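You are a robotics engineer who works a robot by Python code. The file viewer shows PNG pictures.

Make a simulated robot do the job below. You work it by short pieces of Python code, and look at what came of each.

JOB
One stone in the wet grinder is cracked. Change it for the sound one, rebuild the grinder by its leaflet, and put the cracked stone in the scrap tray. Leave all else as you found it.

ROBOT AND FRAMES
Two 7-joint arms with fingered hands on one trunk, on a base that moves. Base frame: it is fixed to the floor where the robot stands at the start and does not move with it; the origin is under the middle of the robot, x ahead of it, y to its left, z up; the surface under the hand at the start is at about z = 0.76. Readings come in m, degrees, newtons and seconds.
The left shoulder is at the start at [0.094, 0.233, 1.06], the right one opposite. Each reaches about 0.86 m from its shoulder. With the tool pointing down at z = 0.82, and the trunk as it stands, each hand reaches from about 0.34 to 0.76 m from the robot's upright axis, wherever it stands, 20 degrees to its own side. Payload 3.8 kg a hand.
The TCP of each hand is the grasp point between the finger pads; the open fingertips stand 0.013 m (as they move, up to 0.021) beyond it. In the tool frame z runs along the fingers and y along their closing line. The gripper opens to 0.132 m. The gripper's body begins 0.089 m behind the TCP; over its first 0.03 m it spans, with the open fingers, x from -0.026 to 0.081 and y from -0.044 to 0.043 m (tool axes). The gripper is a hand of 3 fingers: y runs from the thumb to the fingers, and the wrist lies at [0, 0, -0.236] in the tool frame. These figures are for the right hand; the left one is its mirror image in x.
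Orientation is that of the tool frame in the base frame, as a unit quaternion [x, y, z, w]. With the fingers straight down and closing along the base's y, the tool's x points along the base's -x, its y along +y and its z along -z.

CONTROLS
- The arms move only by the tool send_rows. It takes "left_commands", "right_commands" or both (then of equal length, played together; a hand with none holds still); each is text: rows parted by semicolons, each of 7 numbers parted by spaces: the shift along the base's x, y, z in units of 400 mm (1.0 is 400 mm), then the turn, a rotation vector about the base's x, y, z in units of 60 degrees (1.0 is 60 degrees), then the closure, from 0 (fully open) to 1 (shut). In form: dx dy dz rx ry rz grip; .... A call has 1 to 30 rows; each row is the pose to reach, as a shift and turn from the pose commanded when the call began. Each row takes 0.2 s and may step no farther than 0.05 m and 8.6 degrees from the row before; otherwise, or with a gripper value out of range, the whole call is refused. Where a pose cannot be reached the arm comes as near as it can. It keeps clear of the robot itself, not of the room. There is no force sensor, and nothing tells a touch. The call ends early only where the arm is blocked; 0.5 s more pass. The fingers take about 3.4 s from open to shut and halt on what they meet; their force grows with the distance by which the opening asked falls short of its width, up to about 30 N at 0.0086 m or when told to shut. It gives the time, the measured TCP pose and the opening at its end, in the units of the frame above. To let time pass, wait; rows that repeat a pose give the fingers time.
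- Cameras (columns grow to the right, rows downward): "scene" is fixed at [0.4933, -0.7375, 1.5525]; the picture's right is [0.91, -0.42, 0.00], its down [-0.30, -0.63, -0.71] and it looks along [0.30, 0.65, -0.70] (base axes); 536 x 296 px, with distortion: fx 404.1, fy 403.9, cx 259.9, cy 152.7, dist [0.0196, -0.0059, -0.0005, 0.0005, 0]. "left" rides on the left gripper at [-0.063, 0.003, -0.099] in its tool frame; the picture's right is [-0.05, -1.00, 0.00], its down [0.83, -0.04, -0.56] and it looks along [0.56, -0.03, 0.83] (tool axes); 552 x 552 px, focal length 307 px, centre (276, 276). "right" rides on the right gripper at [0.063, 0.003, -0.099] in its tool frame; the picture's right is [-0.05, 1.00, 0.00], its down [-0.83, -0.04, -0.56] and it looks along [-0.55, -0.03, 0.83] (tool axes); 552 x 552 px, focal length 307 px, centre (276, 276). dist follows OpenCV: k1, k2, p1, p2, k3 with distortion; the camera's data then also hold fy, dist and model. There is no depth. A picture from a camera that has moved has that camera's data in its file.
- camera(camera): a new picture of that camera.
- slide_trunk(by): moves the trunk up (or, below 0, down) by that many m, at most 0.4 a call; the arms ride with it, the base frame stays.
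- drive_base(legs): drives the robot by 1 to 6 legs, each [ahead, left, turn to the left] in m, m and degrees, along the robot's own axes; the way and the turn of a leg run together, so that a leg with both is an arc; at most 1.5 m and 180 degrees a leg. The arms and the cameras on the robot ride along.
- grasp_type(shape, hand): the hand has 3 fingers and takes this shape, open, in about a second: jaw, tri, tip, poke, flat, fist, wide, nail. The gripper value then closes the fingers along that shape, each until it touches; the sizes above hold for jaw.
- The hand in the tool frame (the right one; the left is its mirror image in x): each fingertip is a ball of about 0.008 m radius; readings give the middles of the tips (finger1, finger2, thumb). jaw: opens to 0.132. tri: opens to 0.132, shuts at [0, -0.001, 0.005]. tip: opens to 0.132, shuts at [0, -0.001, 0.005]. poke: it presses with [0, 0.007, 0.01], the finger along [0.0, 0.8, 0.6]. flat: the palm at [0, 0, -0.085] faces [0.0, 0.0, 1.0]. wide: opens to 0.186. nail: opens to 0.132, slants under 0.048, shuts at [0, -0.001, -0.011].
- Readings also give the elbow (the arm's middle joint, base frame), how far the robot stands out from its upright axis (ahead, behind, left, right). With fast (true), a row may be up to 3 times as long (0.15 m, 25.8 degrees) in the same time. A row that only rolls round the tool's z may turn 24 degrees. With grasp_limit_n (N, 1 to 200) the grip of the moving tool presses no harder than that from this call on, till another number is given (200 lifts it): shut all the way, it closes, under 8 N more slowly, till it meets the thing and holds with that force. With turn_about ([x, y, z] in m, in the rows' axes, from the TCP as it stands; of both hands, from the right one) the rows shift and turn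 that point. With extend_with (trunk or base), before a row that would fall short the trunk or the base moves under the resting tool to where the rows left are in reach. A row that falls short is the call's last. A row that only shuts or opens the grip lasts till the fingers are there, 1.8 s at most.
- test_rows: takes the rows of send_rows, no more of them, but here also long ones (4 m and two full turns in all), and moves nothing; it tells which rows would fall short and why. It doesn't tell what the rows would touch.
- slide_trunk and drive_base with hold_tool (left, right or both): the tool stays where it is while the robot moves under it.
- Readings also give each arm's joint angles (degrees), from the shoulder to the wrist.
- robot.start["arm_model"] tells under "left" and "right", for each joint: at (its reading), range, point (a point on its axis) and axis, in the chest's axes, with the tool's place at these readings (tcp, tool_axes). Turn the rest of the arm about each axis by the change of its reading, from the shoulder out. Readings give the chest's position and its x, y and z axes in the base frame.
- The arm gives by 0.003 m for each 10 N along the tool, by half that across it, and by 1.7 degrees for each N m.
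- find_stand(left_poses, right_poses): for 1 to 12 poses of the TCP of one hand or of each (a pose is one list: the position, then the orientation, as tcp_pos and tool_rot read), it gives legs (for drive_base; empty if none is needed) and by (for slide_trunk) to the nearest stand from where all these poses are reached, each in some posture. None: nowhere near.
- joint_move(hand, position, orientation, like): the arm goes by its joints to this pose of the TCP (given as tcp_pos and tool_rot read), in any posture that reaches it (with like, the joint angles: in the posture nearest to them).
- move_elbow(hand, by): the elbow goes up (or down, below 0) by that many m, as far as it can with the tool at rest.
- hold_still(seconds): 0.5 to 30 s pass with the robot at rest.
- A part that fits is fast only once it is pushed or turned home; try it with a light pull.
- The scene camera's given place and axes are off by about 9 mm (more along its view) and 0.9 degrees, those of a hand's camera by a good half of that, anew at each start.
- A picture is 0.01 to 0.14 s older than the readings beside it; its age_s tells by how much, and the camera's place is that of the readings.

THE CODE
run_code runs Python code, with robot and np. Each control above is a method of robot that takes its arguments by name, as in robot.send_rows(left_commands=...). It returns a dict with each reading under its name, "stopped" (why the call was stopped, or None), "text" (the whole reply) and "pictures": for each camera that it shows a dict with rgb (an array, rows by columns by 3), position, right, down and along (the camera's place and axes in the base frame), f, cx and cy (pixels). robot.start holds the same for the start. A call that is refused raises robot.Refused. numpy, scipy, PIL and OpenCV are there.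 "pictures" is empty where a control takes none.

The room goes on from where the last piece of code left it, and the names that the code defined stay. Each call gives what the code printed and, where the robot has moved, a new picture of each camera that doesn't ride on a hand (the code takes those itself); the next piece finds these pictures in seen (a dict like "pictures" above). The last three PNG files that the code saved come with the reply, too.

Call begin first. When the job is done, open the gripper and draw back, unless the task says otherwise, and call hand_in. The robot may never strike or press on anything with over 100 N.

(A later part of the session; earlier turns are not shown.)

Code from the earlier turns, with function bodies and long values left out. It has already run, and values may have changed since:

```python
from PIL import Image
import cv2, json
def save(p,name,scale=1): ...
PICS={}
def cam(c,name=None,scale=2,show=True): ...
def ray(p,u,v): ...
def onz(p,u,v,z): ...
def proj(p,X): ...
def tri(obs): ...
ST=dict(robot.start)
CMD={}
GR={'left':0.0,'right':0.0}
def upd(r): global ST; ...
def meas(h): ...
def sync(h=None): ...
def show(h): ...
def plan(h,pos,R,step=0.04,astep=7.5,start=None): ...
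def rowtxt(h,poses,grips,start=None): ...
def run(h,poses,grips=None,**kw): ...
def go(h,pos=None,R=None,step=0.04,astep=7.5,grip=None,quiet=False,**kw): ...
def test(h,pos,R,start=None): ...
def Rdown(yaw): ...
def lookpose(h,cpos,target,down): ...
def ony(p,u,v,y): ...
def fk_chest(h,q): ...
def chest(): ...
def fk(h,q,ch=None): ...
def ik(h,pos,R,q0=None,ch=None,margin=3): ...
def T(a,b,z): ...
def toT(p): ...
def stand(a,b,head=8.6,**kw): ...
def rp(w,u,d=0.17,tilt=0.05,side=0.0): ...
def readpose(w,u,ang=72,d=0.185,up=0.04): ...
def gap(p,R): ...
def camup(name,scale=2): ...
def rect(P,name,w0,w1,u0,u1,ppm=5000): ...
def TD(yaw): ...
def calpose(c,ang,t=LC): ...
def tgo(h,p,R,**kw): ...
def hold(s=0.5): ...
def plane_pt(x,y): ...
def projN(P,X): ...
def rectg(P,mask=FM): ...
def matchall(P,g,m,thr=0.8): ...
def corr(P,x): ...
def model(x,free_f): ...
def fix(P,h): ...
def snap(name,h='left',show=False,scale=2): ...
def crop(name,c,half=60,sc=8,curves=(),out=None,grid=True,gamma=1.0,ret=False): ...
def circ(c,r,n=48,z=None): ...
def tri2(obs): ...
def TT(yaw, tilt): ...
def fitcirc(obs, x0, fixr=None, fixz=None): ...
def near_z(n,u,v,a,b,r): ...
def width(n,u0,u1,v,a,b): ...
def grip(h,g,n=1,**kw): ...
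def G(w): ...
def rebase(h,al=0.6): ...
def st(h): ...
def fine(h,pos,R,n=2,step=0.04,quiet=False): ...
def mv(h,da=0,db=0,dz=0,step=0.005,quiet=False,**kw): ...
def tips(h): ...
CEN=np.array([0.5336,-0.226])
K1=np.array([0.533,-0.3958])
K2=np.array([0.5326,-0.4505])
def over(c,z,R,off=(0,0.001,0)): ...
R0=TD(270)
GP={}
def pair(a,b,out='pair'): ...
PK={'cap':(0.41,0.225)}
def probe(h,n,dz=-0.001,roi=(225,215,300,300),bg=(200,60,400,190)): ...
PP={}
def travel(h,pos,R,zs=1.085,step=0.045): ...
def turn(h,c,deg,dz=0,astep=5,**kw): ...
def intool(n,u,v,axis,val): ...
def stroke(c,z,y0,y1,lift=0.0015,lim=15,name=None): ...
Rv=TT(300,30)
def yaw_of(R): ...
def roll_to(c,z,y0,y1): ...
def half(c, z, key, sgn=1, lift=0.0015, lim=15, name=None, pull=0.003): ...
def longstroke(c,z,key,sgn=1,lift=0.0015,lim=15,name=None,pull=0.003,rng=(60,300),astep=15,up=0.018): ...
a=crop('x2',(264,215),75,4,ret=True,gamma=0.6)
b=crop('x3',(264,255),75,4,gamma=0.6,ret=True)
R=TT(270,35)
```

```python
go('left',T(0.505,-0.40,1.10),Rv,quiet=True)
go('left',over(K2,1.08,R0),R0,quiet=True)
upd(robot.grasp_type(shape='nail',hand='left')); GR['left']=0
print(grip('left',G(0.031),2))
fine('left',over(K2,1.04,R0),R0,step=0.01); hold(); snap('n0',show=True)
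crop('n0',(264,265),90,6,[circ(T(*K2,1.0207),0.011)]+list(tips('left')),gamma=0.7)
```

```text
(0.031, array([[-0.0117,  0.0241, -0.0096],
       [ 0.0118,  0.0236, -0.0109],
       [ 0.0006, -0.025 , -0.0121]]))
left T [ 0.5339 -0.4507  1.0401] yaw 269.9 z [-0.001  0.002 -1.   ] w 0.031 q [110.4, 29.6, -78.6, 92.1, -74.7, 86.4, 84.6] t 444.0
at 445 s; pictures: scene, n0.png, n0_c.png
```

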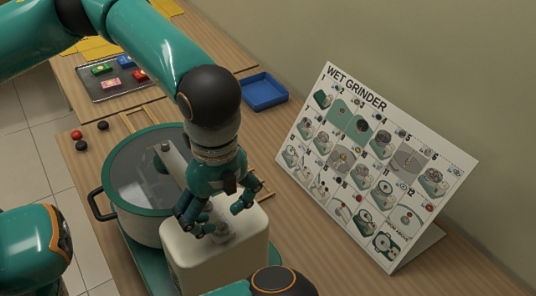

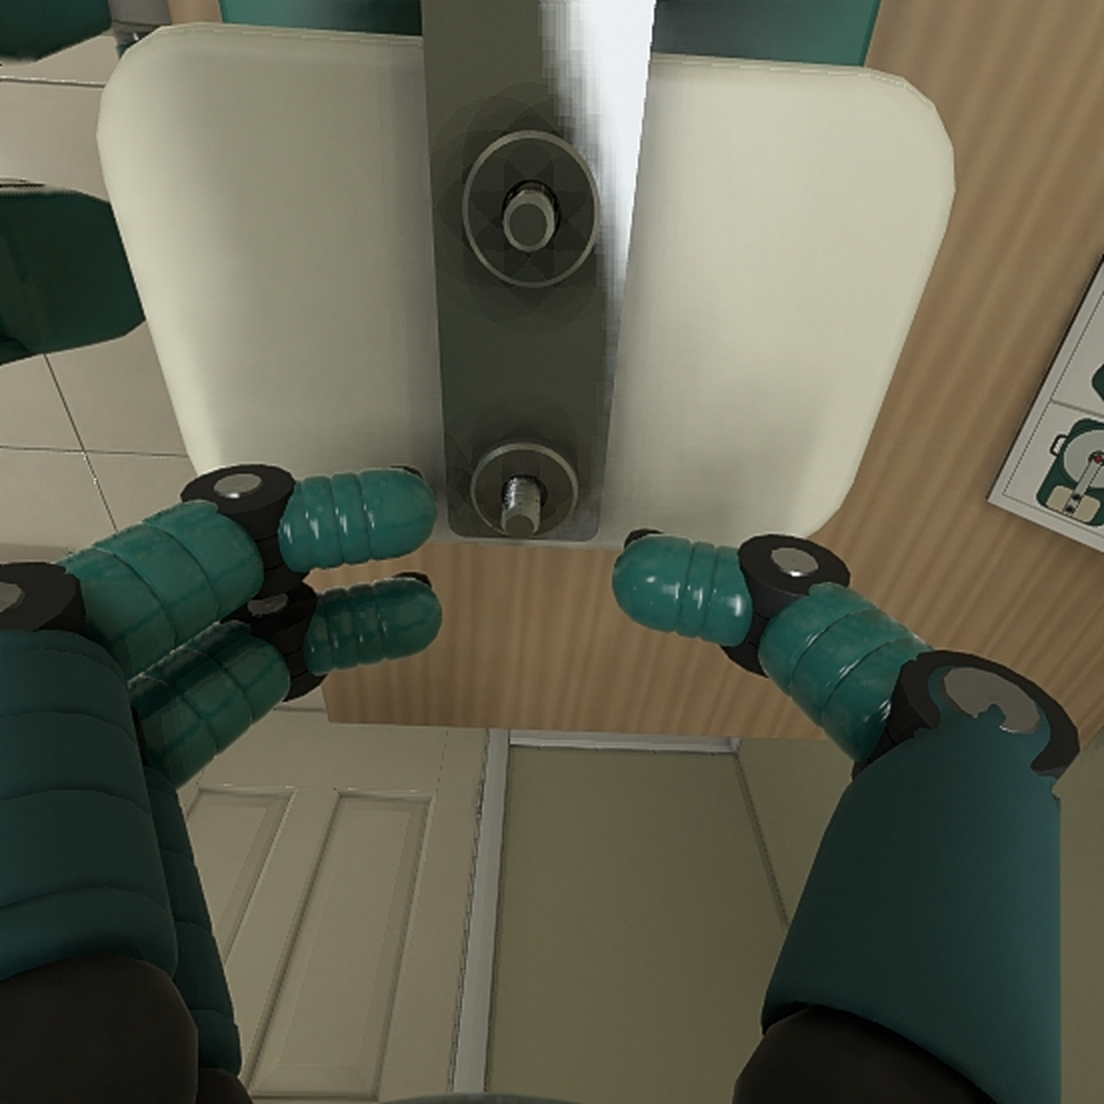

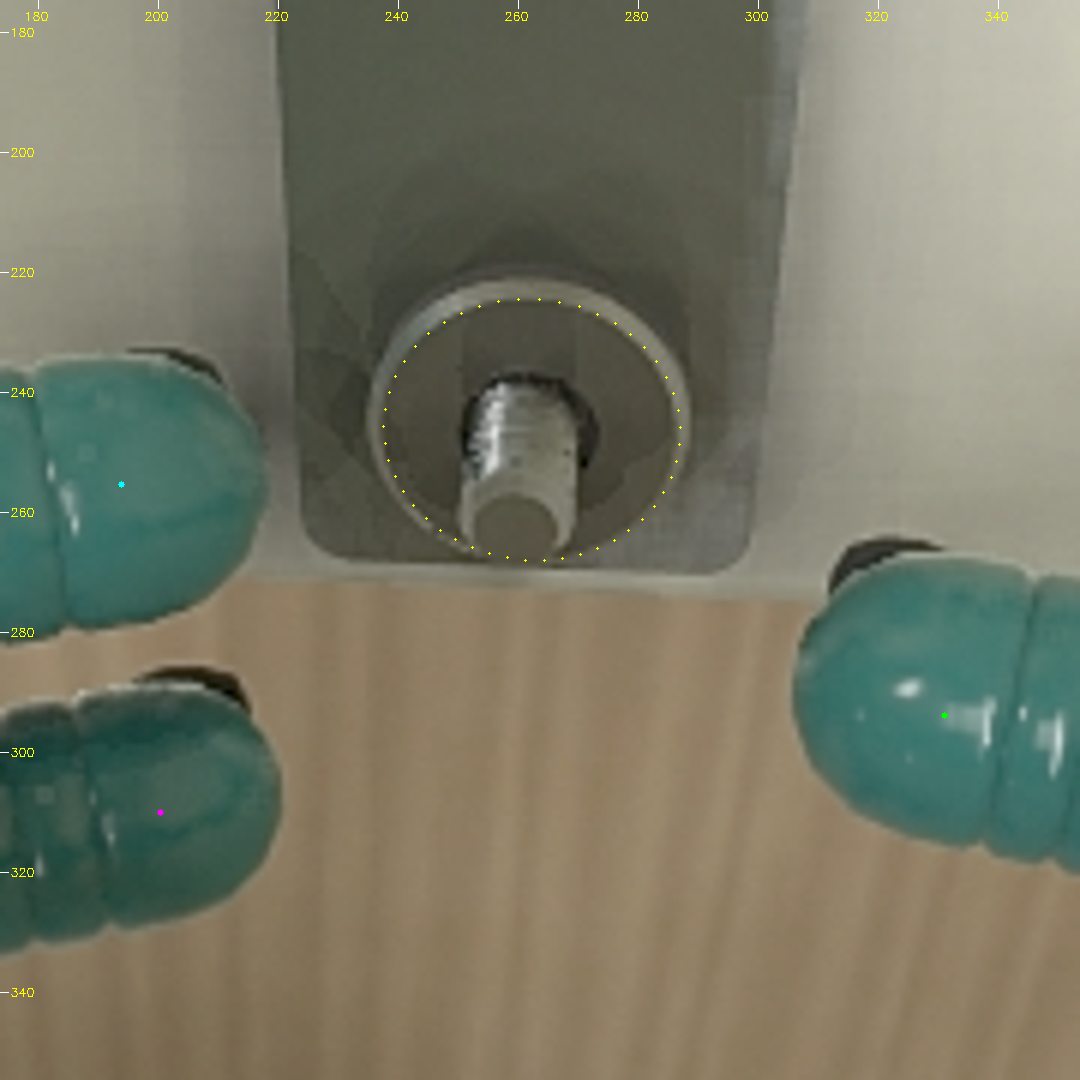

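```python
print(grip('left',G(0.0245),2))
fine('left',over(K2,1.021,R0,off=(0,0.0003,0)),R0,step=0.005); hold(); snap('n1')
ims=[crop('n1',(264,285),62,5,[circ(T(*K2,1.0207),0.011)],gamma=0.7,ret=True)]
for i in range(3):
    mv('left',dz=-0.002); print(ST['left_fingertips'])
snap('n2'); ims.append(crop('n2',(264,285),62,5,[circ(T(*K2,1.0207),0.011)],gamma=0.7,ret=True)); pair(*ims)
```

```text
(0.0242, array([[-0.0117,  0.0201, -0.0111],
       [ 0.0119,  0.0197, -0.0108],
       [ 0.0003, -0.0216, -0.0127]]))
left T [ 0.5327 -0.4504  1.0213] yaw 269.9 z [-0.001  0.002 -1.   ] w 0.0237 q [109.0, 29.1, -79.8, 93.0, -76.2, 84.8, 85.3] t 447.1
left T [ 0.5338 -0.4503  1.0187] yaw 270.0 z [-0.001  0.002 -1.   ] w 0.0237 q [108.8, 29.1, -79.9, 93.1, -76.5, 84.6, 85.4] t 448.0
[[-0.0117, 0.0201, -0.0111], [0.0119, 0.0197, -0.0108], [0.0003, -0.0214, -0.0119]]
left T [ 0.533  -0.4504  1.0181] yaw 269.9 z [-0.001  0.002 -1.   ] w 0.0237 q [108.6, 29.1, -80.0, 93.2, -76.7, 84.5, 85.4] t 448.5
[[-0.0117, 0.0201, -0.0111], [0.0119, 0.0197, -0.0108], [0.0003, -0.0214, -0.0119]]
left T [ 0.532  -0.451   1.0158] yaw 269.9 z [-0.001  0.002 -1.   ] w 0.0237 q [108.4, 29.0, -80.2, 93.2, -76.9, 84.3, 85.5] t 449.0
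[[-0.0117, 0.0201, -0.0111], [0.0119, 0.0197, -0.0108], [0.0003, -0.0214, -0.0119]]
at 449 s; pictures: scene, pair.png
```

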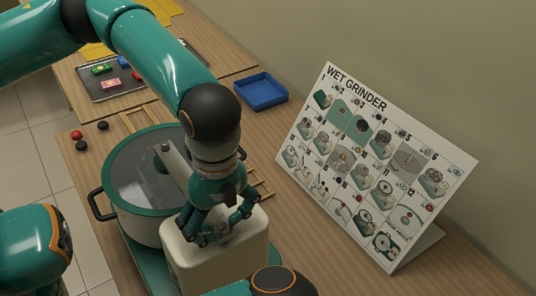

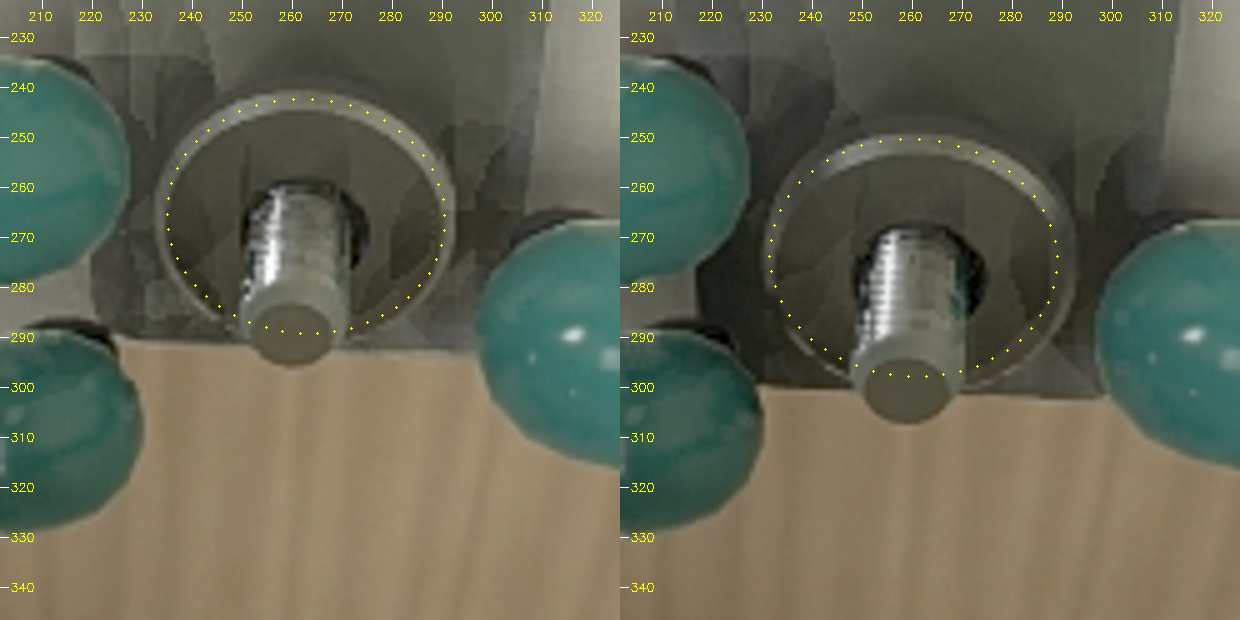

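```python
def gray(P): return cv2.cvtColor(P['rgb'],cv2.COLOR_RGB2GRAY).astype(np.float32)
def track(g0,g1,box,s=12):
    x0,y0,x1,y1=box; t=g0[y0:y1,x0:x1]; S_=g1[y0-s:y1+s,x0-s:x1+s]
    c=cv2.matchTemplate(S_,t,cv2.TM_CCOEFF_NORMED); _,mx,_,(a,b)=cv2.minMaxLoc(c)
    if not(0<a<2*s and 0<b<2*s): return np.array([np.nan,np.nan,mx])
    da=(c[b,a-1]-c[b,a+1])/(2*(c[b,a-1]-2*c[b,a]+c[b,a+1])); db=(c[b-1,a]-c[b+1,a])/(2*(c[b-1,a]-2*c[b,a]+c[b+1,a]))
    return np.round([a+da-s,b+db-s,mx],2)
def steps(h,n,dz,boxes,camh=None):
    camh=camh or h; g0=gray(snap('pr',camh))
    for i in range(n):
        mv(h,dz=dz,quiet=True); g=gray(snap('pr',camh))
        print('cmd %.4f meas %.4f w %.4f'%(CMD[h][0][2],ST[h+'_tcp_pos'][2],ST[h+'_gripper_width']),*[track(g0,g,b) for b in boxes])
steps('left',4,-0.001,[(245,262,278,310),(292,262,330,315),(195,232,232,280)])
print(ST['left_fingertips']); crop('pr',(264,285),62,6,gamma=0.7)
```

```text
cmd 1.0142 meas 1.0140 w 0.0237 [-0.07  1.8   0.95] [-0.03  0.07  0.98] [-0.02 -0.01  0.99]
cmd 1.0132 meas 1.0137 w 0.0237 [-0.25  2.99  0.94] [-0.01  0.08  0.96] [-0.08  0.07  0.97]
cmd 1.0122 meas 1.0117 w 0.0237 [-0.15  3.78  0.93] [-0.02  0.09  0.96] [-0.01  0.22  0.95]
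cmd 1.0112 meas 1.0115 w 0.0239 [-0.03  4.02  0.93] [-0.02  0.09  0.96] [0.01 0.32 0.94]
[[-0.0117, 0.0201, -0.0111], [0.0119, 0.0197, -0.0108], [0.0003, -0.0214, -0.0119]]
at 451 s; pictures: scene, pr_c.png
```

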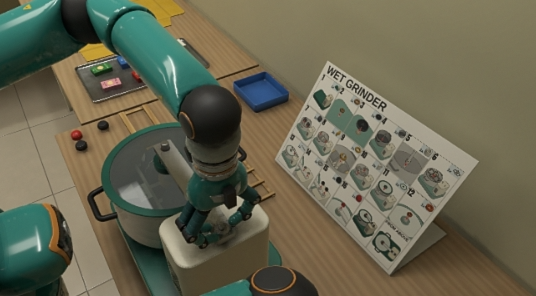

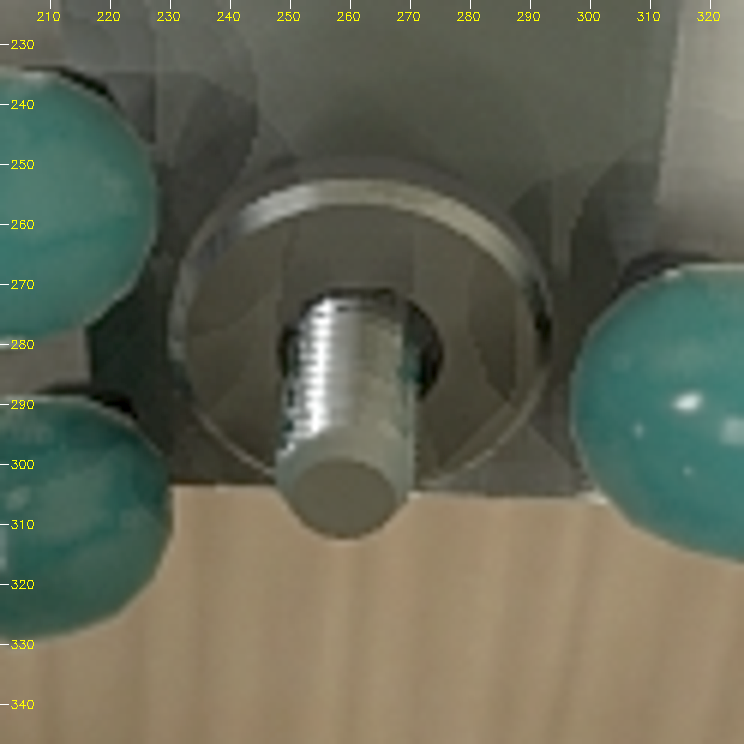

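```python
mv('left',dz=0.0013,quiet=True)
print(grip('left',1.0,3,grasp_limit_n=5)); st('left'); snap('n3')
mv('left',dz=0.008,step=0.003); print(ST['left_fingertips']); snap('n4')
pair(crop('n3',(264,285),62,6,gamma=0.7,ret=True),crop('n4',(264,285),62,6,gamma=0.7,ret=True))
```

```text
(0.0164, array([[-0.0118,  0.0147, -0.0107],
       [ 0.0124,  0.0151, -0.0109],
       [ 0.    , -0.0174, -0.0132]]))
left T [ 0.5334 -0.4495  1.0117] yaw 269.9 z [-0.001  0.002 -1.   ] w 0.0164 q [108.2, 28.9, -80.3, 93.3, -77.1, 84.1, 85.6] t 452.1
left T [ 0.5323 -0.4511  1.0211] yaw 270.0 z [-0.001  0.002 -1.   ] w 0.0145 q [108.8, 29.1, -79.8, 92.9, -76.4, 84.8, 85.3] t 453.1
[[-0.0118, 0.0147, -0.0107], [0.0124, 0.0151, -0.0109], [0.0011, -0.0165, -0.0121]]
at 453 s; pictures: scene, pair.png
```

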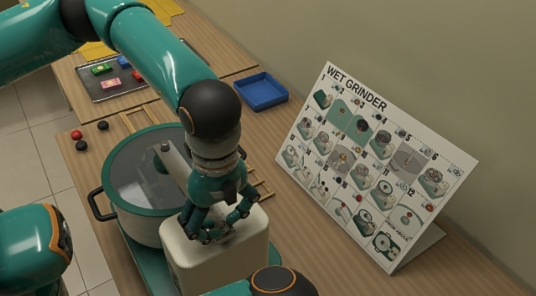

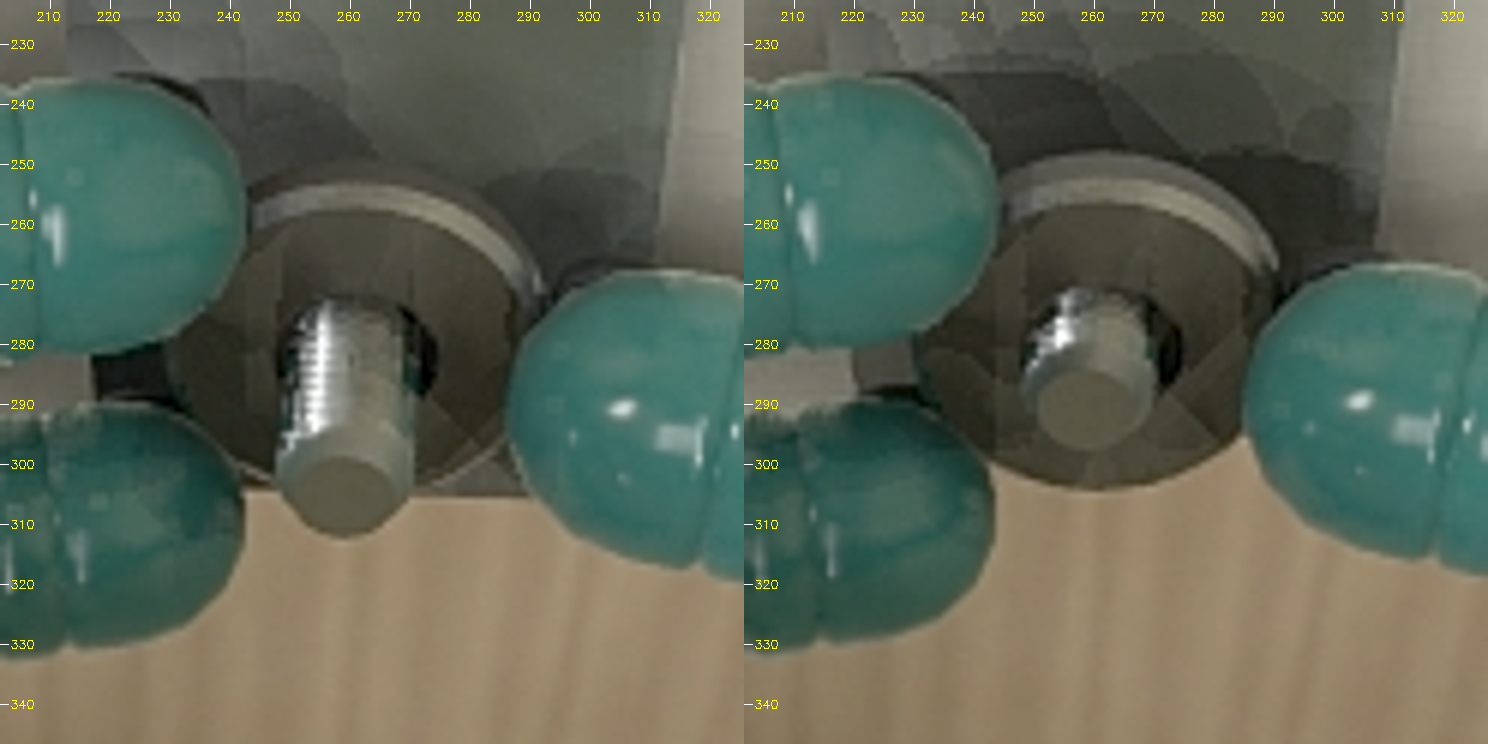

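```python
hold(5); snap('n5'); print(track(gray(PICS['n4']),gray(PICS['n5']),(246,246,286,262)),ST['left_gripper_width'])
mv('left',dz=0.02,step=0.005); snap('n6'); print(track(gray(PICS['n4']),gray(PICS['n6']),(246,246,286,262)))
pair(crop('n5',(264,285),62,6,gamma=0.7,ret=True),crop('n6',(264,285),62,6,gamma=0.7,ret=True))
```

```text
[ 0.   -0.01  1.  ] 0.0145
left T [ 0.5332 -0.4514  1.0398] yaw 269.9 z [-0.001  0.002 -1.   ] w 0.0145 q [110.4, 29.5, -78.5, 92.1, -74.7, 86.5, 84.6] t 459.4
[ 0.89 -0.19  0.62]
at 459 s; pictures: scene, pair.png
```

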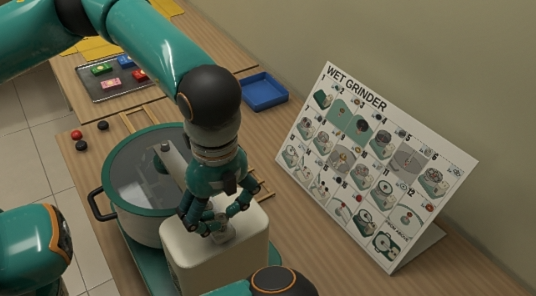

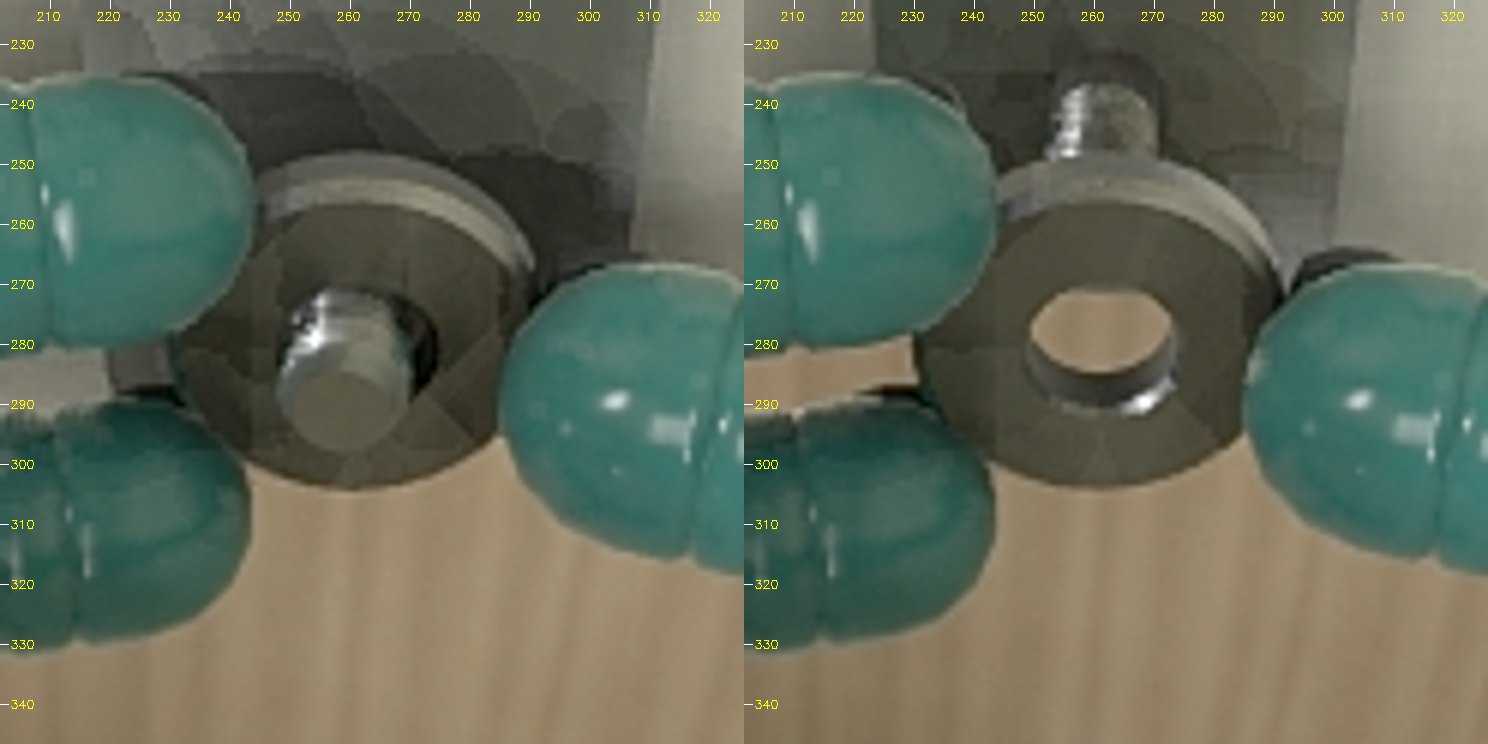

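```python
def overw(c,z): return over(c,z,R0,off=(0,0.0003,0))
PK['w2']=(0.45,0.115)
travel('left',overw(PK['w2'],0.785),R0,zs=1.07,step=0.035); fine('left',overw(PK['w2'],0.762),R0,step=0.008)
steps('left',6,-0.001,[(380,100,470,200),(246,246,286,262)]); snap('n7',show=True)
```

```text
left T [0.4513 0.1143 0.7614] yaw 270.0 z [ 0.007 -0.005 -1.   ] w 0.0124 q [63.8, 94.2, -101.4, 100.8, -87.6, 41.1, 18.3] t 467.3
cmd 0.7610 meas 0.7600 w 0.0124 [0.73 0.95 0.98] [-0.1   0.12  0.99]
cmd 0.7600 meas 0.7593 w 0.0124 [0.07 8.06 0.98] [-0.45  0.37  0.93]
cmd 0.7590 meas 0.7591 w 0.0124 [-0.06  7.82  0.98] [-0.21  0.28  0.93]
cmd 0.7580 meas 0.7588 w 0.0130 [1.8  6.84 0.98] [-0.2   1.36  0.95]
cmd 0.7570 meas 0.7583 w 0.0128 [ 1.05 10.97  0.98] [0.26 4.58 0.92]
cmd 0.7560 meas 0.7572 w 0.0129 [2.01 8.95 0.98] [0.33 2.58 0.92]
at 470 s; pictures: scene, n7.png
```

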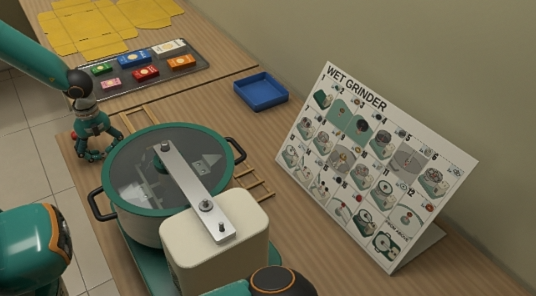

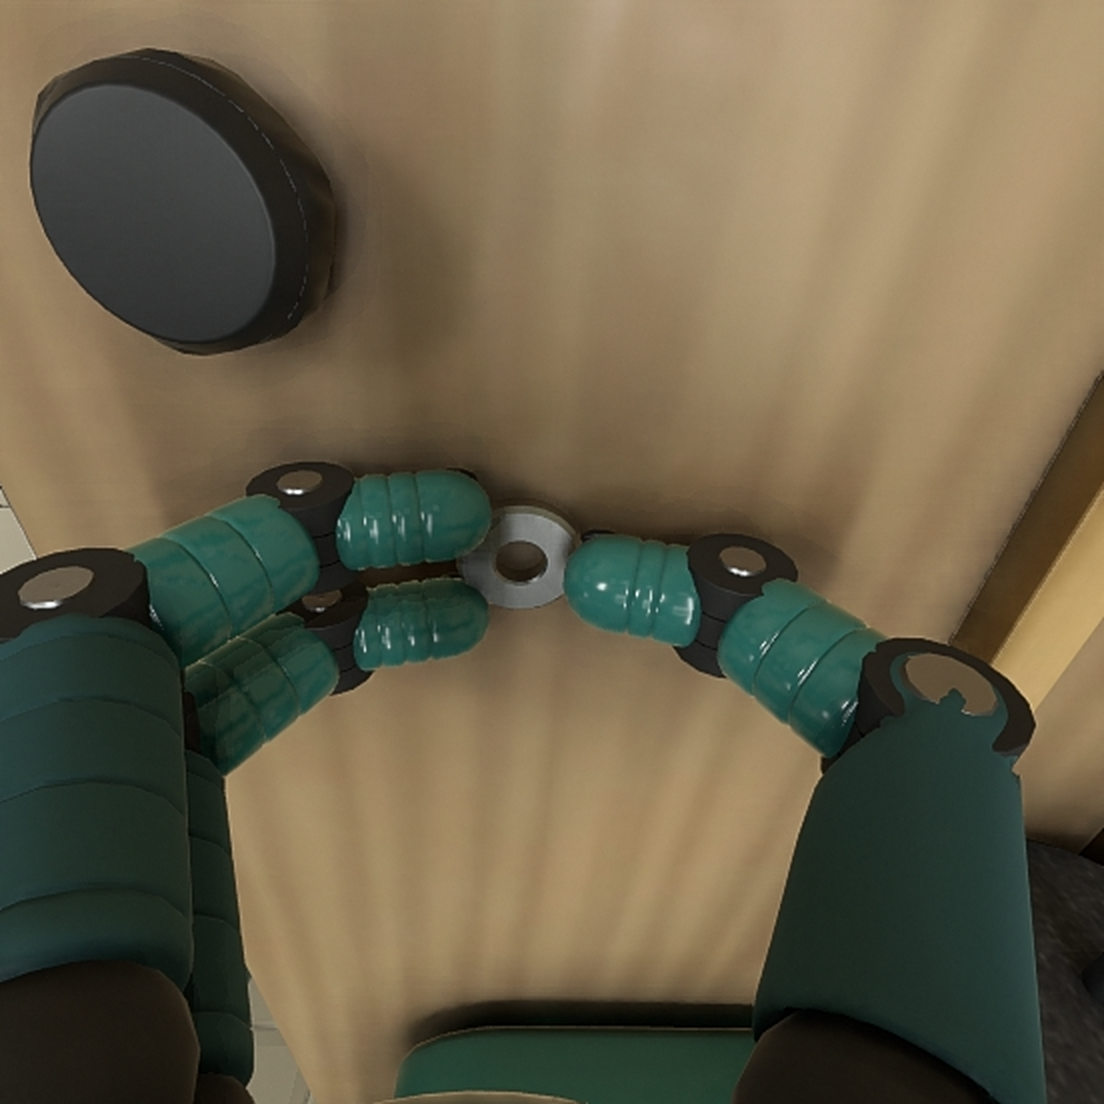

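```python
mv('left',dz=0.002,quiet=True)
print(grip('left',G(0.028),2)); st('left'); PP['w2']=(CMD['left'],meas('left')); snap('n8')
mv('left',dz=0.03,step=0.008); snap('n9')
cw=T(*PK['w2'],0.7642)
a=crop('n8',(264,285),50,5,[circ(cw,0.011)],gamma=0.7,ret=True); b=crop('n9',cw,50,5,[circ(cw,0.011)],gamma=0.7,ret=True)
print(grip('left',G(0.0245),2))
travel('left',overw(K1,1.05),R0,zs=1.075); fine('left',overw(K1,1.04),R0,step=0.01); fine('left',overw(K1,1.0165),R0,step=0.005); snap('n1')
c=crop('n1',(264,285),50,5,[circ(T(*K1,1.0207),0.011)],gamma=0.7,ret=True)
Image.fromarray(np.hstack([a,b,c])).save('pair.png')
steps('left',5,-0.001,[(245,262,278,310)])
```

```text
(0.026, array([[-0.0123,  0.0222, -0.0105],
       [ 0.0126,  0.0221, -0.0094],
       [ 0.0002, -0.0237, -0.0111]]))
left T [0.4516 0.1133 0.7572] yaw 270.0 z [ 0.007 -0.005 -1.   ] w 0.026 q [63.4, 93.6, -101.4, 100.4, -87.8, 40.6, 18.4] t 471.9
left T [0.4494 0.1135 0.7868] yaw 270.0 z [ 0.007 -0.005 -1.   ] w 0.0259 q [65.4, 97.6, -99.7, 103.7, -86.9, 44.3, 17.8] t 473.1
(0.0257, array([[-0.0117,  0.0198, -0.0114],
       [ 0.0114,  0.021 , -0.0111],
       [-0.0001, -0.0221, -0.012 ]]))
left T [ 0.5339 -0.396   1.0412] yaw 270.0 z [ 0.002  0.001 -1.   ] w 0.0251 q [108.1, 38.8, -78.6, 100.5, -74.8, 86.2, 83.4] t 480.3
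left T [ 0.5334 -0.3963  1.0159] yaw 270.0 z [ 0.002  0.001 -1.   ] w 0.0251 q [106.2, 38.2, -79.9, 101.2, -77.1, 84.3, 84.0] t 483.1
cmd 1.0155 meas 1.0153 w 0.0251 [1.05 1.78 0.93]
cmd 1.0145 meas 1.0149 w 0.0251 [1.05 3.43 0.91]
cmd 1.0135 meas 1.0129 w 0.0251 [0.88 4.89 0.89]
cmd 1.0125 meas 1.0131 w 0.0251 [0.86 5.91 0.89]
cmd 1.0115 meas 1.0129 w 0.0251 [1.06 6.63 0.86]
at 485 s; pictures: scene, pair.png
```

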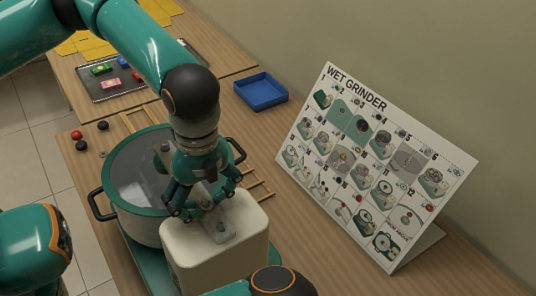

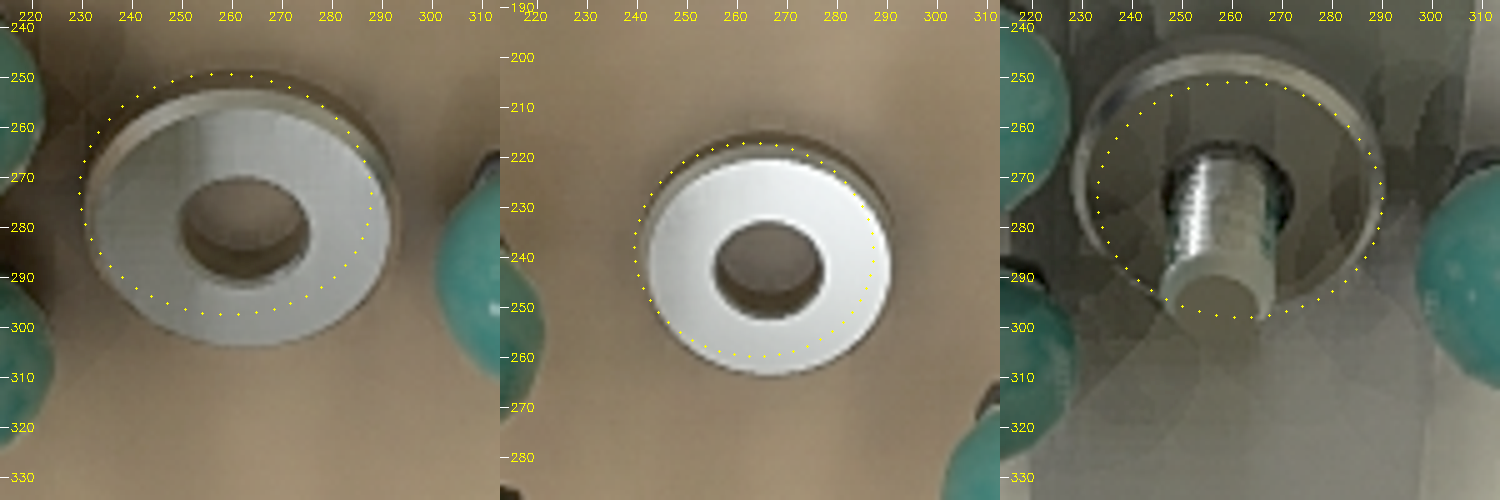

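```python
mv('left',dz=0.0006,quiet=True)
print(grip('left',1.0,3,grasp_limit_n=5)); st('left'); snap('n3')
mv('left',dz=0.008,step=0.003); print(ST['left_fingertips']); snap('n4')
pair(crop('n3',(264,285),62,6,gamma=0.7,ret=True),crop('n4',(264,285),62,6,gamma=0.7,ret=True))
```

```text
(0.0157, array([[-0.0123,  0.0141, -0.0112],
       [ 0.0124,  0.0152, -0.0112],
       [-0.0011, -0.0182, -0.0128]]))
left T [ 0.5332 -0.3959  1.0128] yaw 269.8 z [ 0.007 -0.005 -1.   ] w 0.0157 q [105.8, 38.3, -80.1, 102.0, -77.9, 83.6, 84.5] t 486.5
left T [ 0.5326 -0.3951  1.0217] yaw 269.8 z [ 0.007 -0.005 -1.   ] w 0.0144 q [106.4, 38.6, -79.6, 101.9, -77.2, 84.2, 84.2] t 487.6
[[-0.0123, 0.0141, -0.0112], [0.0125, 0.0134, -0.0106], [0.001, -0.018, -0.012]]
at 488 s; pictures: scene, pair.png
```

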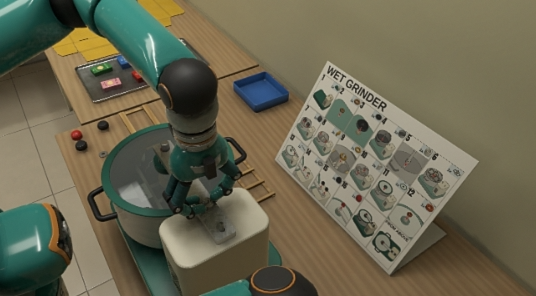

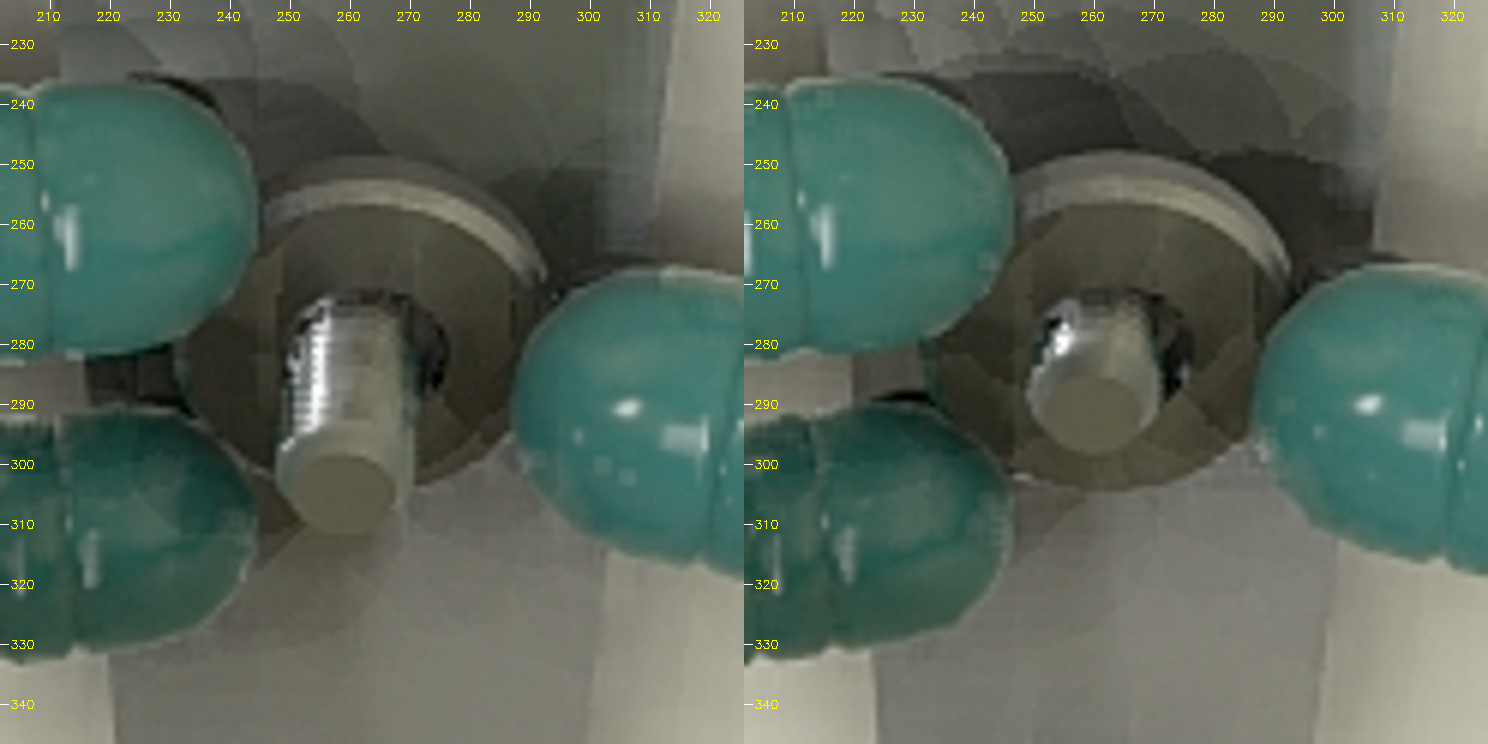

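```python
mv('left',dz=0.02,step=0.005)
PK['w1']=(0.45,0.07)
travel('left',overw(PK['w1'],0.785),R0,zs=1.07,step=0.035); fine('left',overw(PK['w1'],0.763),R0,step=0.008); snap('n6')
mv('left',dz=-0.005,step=0.002); snap('n7')
print(grip('left',G(0.028),2)); st('left'); PP['w1']=(CMD['left'],meas('left')); snap('n8')
mv('left',dz=0.03,step=0.008); snap('n9')
cw=T(*PK['w1'],0.7642)
Image.fromarray(np.hstack([crop(n,(264,280),50,5,[circ(cw,0.011)],gamma=0.7,ret=True) for n in ('n6','n7','n8')])).save('pair.png')
mv('left',dz=0.06,step=0.03)
upd(robot.grasp_type(shape='jaw',hand='left')); GR['left']=0
travel('left',T(0.533,-0.25,1.10),R0,zs=1.10); hold(); snap('bar0',show=True)
```

```text
left T [ 0.5333 -0.3953  1.0395] yaw 269.8 z [ 0.007 -0.005 -1.   ] w 0.0144 q [108.0, 39.1, -78.3, 101.1, -75.2, 86.0, 83.8] t 489.0
left T [0.4512 0.0703 0.7625] yaw 269.8 z [-0.002 -0.004 -1.   ] w 0.0135 q [64.2, 93.2, -99.1, 107.9, -95.6, 43.7, 30.3] t 496.5
left T [0.4512 0.0694 0.7586] yaw 270.0 z [ 0.001 -0.004 -1.   ] w 0.0127 q [63.8, 92.7, -99.2, 107.5, -95.9, 43.3, 30.5] t 497.4
(0.0267, array([[-0.0116,  0.0227, -0.0107],
       [ 0.012 ,  0.022 , -0.0108],
       [-0.0001, -0.0237, -0.0116]]))
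left T [0.4521 0.0701 0.758 ] yaw 269.8 z [-0.002 -0.004 -1.   ] w 0.0267 q [63.8, 92.6, -99.2, 107.4, -96.0, 43.2, 30.5] t 498.7
left T [0.4512 0.069  0.7879] yaw 270.3 z [ 0.001 -0.004 -1.   ] w 0.0283 q [65.8, 96.3, -97.5, 110.6, -94.1, 46.6, 29.9] t 499.9
left T [0.4507 0.0704 0.8478] yaw 270.3 z [ 0.001 -0.002 -1.   ] w 0.0283 q [69.8, 103.3, -93.2, 115.6, -89.1, 54.3, 26.9] t 500.9
at 506 s; pictures: scene, pair.png, bar0.png
```

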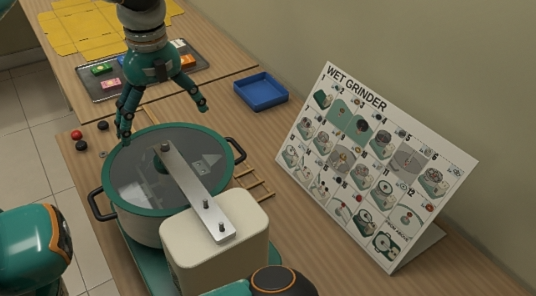

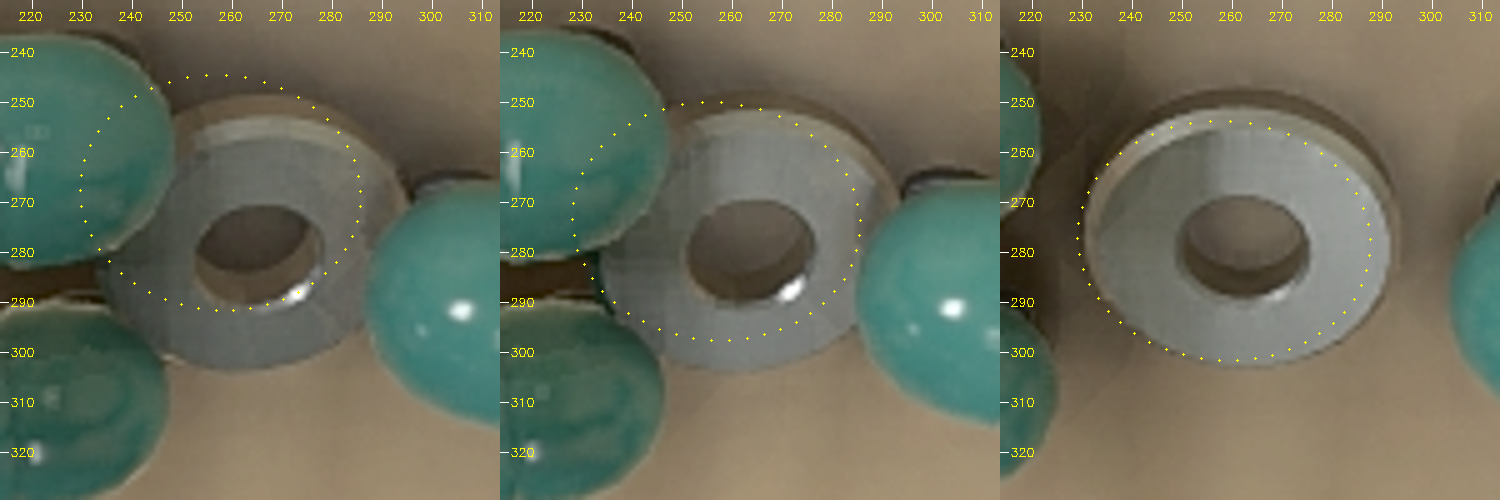

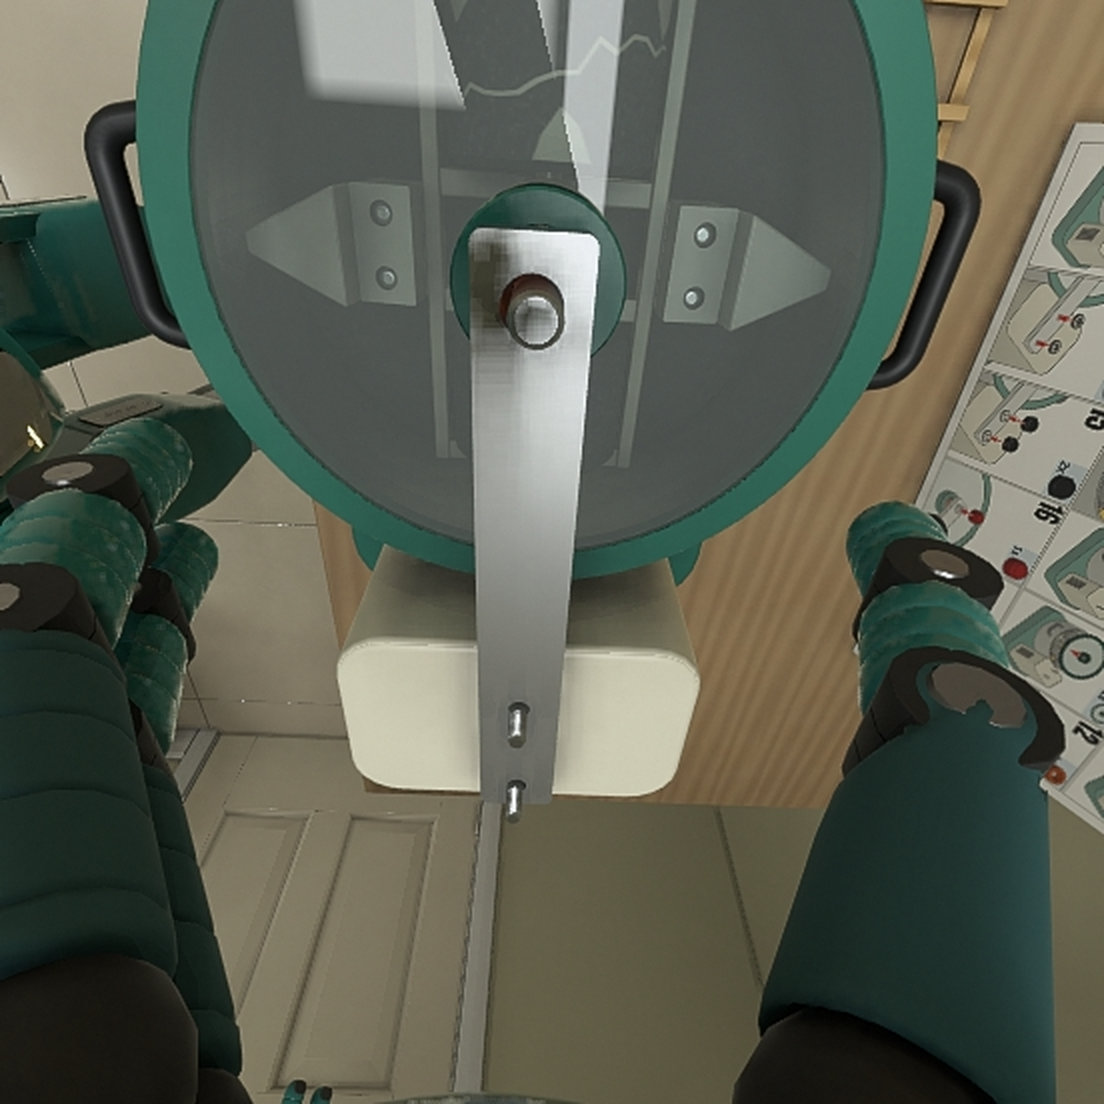

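```python
P=PICS['bar0']
def pt(n,u,v,z): return toT(onz(PICS[n],u/2-.25,v/2-.25,z))
print([pt('bar0',u,v,1.0165) for u,v in [(470,260),(598,262),(534,230),(481,790),(552,790),(535,804)]])
print('housing',pt('bar0',440,640,1.0045),pt('bar0',600,648,1.0045),pt('bar0',338,680,1.0045),pt('bar0',699,690,1.0045),'shaft',pt('bar0',537,323,1.030),'studs',pt('bar0',517,739,1.034),pt('bar0',513,817,1.034))
print('rack',[pt('l1',u,v,0.772) for u,v in [(208,170),(211,197),(250,288),(254,313),(702,114),(697,268)]])
BARC=np.array([0.5325,-0.337])
grip('left',G(0.06),2)
Rb=TD(269.8)
fine('left',over(BARC,1.05,Rb,off=(0,-0.0005,0)),Rb); fine('left',over(BARC,1.0155,Rb,off=(0,-0.0005,0)),Rb,step=0.008); hold(); snap('bar1',show=True)
```

```text
[array([ 0.5162, -0.2138,  1.0165]), array([ 0.5516, -0.2122,  1.0165]), array([ 0.5336, -0.2053,  1.0165]), array([ 0.5177, -0.4558,  1.0165]), array([ 0.5531, -0.4539,  1.0165]), array([ 0.5451, -0.4661,  1.0165])]
housing [ 0.4995 -0.3672  1.0045] [ 0.5691 -0.368   1.0045] [ 0.4522 -0.3943  1.0045] [ 0.6174 -0.3917  1.0045] shaft [ 0.5355 -0.2261  1.03  ] studs [ 0.5348 -0.3939  1.034 ] [ 0.5344 -0.4503  1.034 ]
rack [array([0.6369, 0.2583, 0.772 ]), array([0.622 , 0.2627, 0.772 ]), array([0.5646, 0.2581, 0.772 ]), array([0.5478, 0.2616, 0.772 ]), array([ 0.6348, -0.0602,  0.772 ]), array([ 0.546 , -0.0601,  0.772 ])]
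left T [ 0.5313 -0.3373  1.0487] yaw 269.9 z [-0.001  0.004 -1.   ] w 0.0604 q [105.7, 48.8, -76.3, 107.6, -74.4, 88.2, 80.7] t 510.2
left T [ 0.5327 -0.3367  1.0164] yaw 269.9 z [ 0.001 -0.01  -1.   ] w 0.0604 q [103.3, 48.4, -78.9, 109.1, -77.8, 84.3, 81.3] t 512.4
at 513 s; pictures: scene, bar1.png
```

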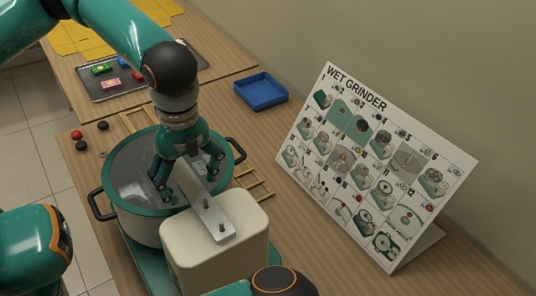

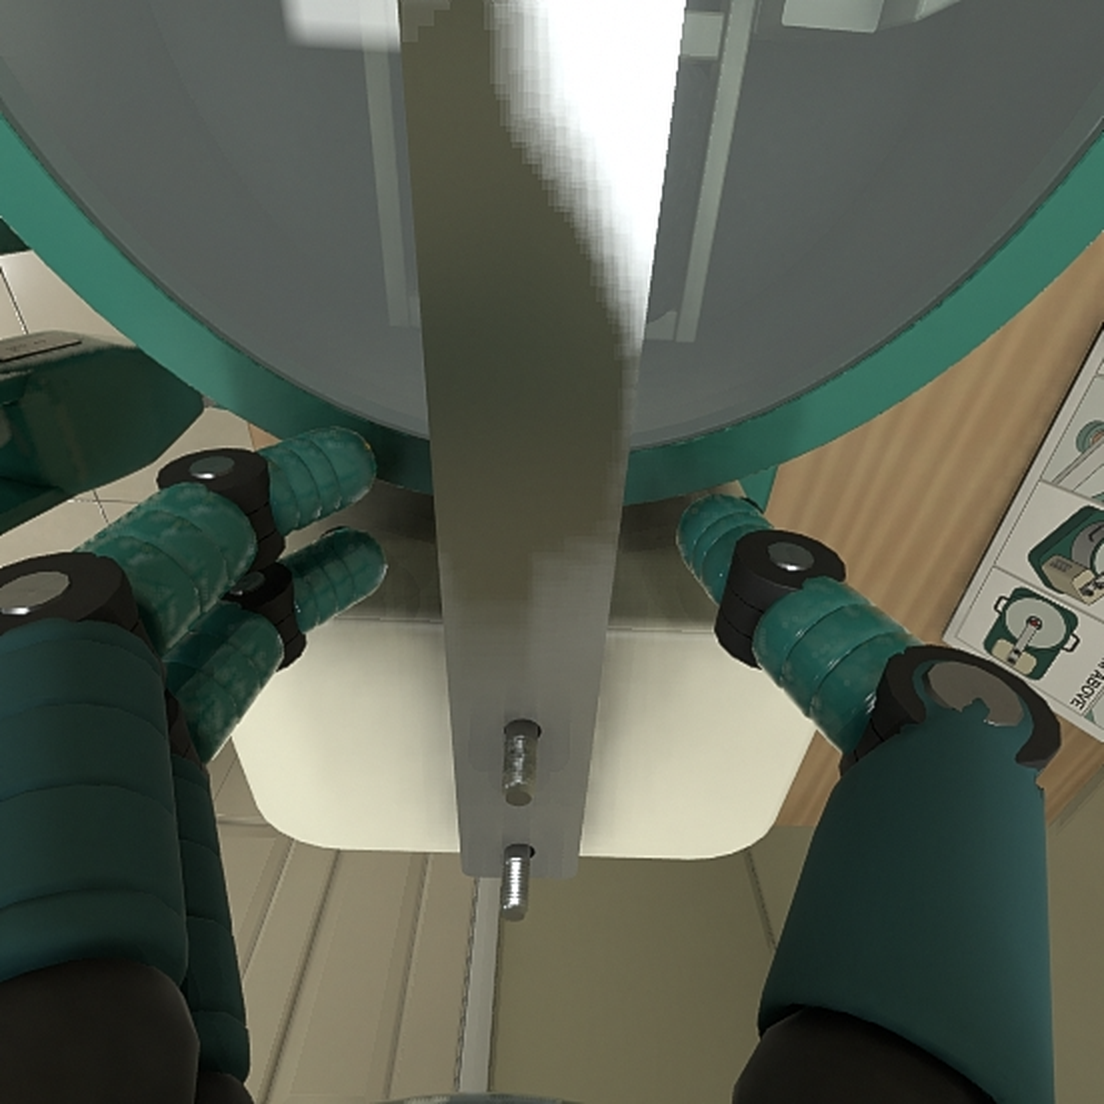

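```python
grip('left',G(0.044),1)
print(grip('left',1.0,3,grasp_limit_n=20)); st('left'); snap('bar2'); GP['bar']=(CMD['left'],meas('left'))
mv('left',dz=0.008,step=0.002); snap('bar3')
print(ST['left_fingertips'])
pair(crop('bar2',(260,400),70,5,gamma=0.7,ret=True),crop('bar3',(260,400),70,5,gamma=0.7,ret=True))
```

```text
(0.0324, array([[-0.0123,  0.0226,  0.0049],
       [ 0.0119,  0.024 ,  0.0047],
       [ 0.0002, -0.0237,  0.0032]]))
left T [ 0.5327 -0.337   1.016 ] yaw 269.9 z [ 0.001 -0.01  -1.   ] w 0.0324 q [103.3, 48.4, -78.9, 109.1, -77.8, 84.3, 81.3] t 515.6
left T [ 0.5331 -0.3383  1.0241] yaw 269.9 z [ 0.001 -0.01  -1.   ] w 0.0321 q [104.0, 48.6, -78.3, 108.9, -76.9, 85.0, 81.2] t 517.0
[[-0.0123, 0.0226, 0.0049], [0.0119, 0.024, 0.0047], [0.0002, -0.0237, 0.0032]]
at 517 s; pictures: scene, pair.png
```

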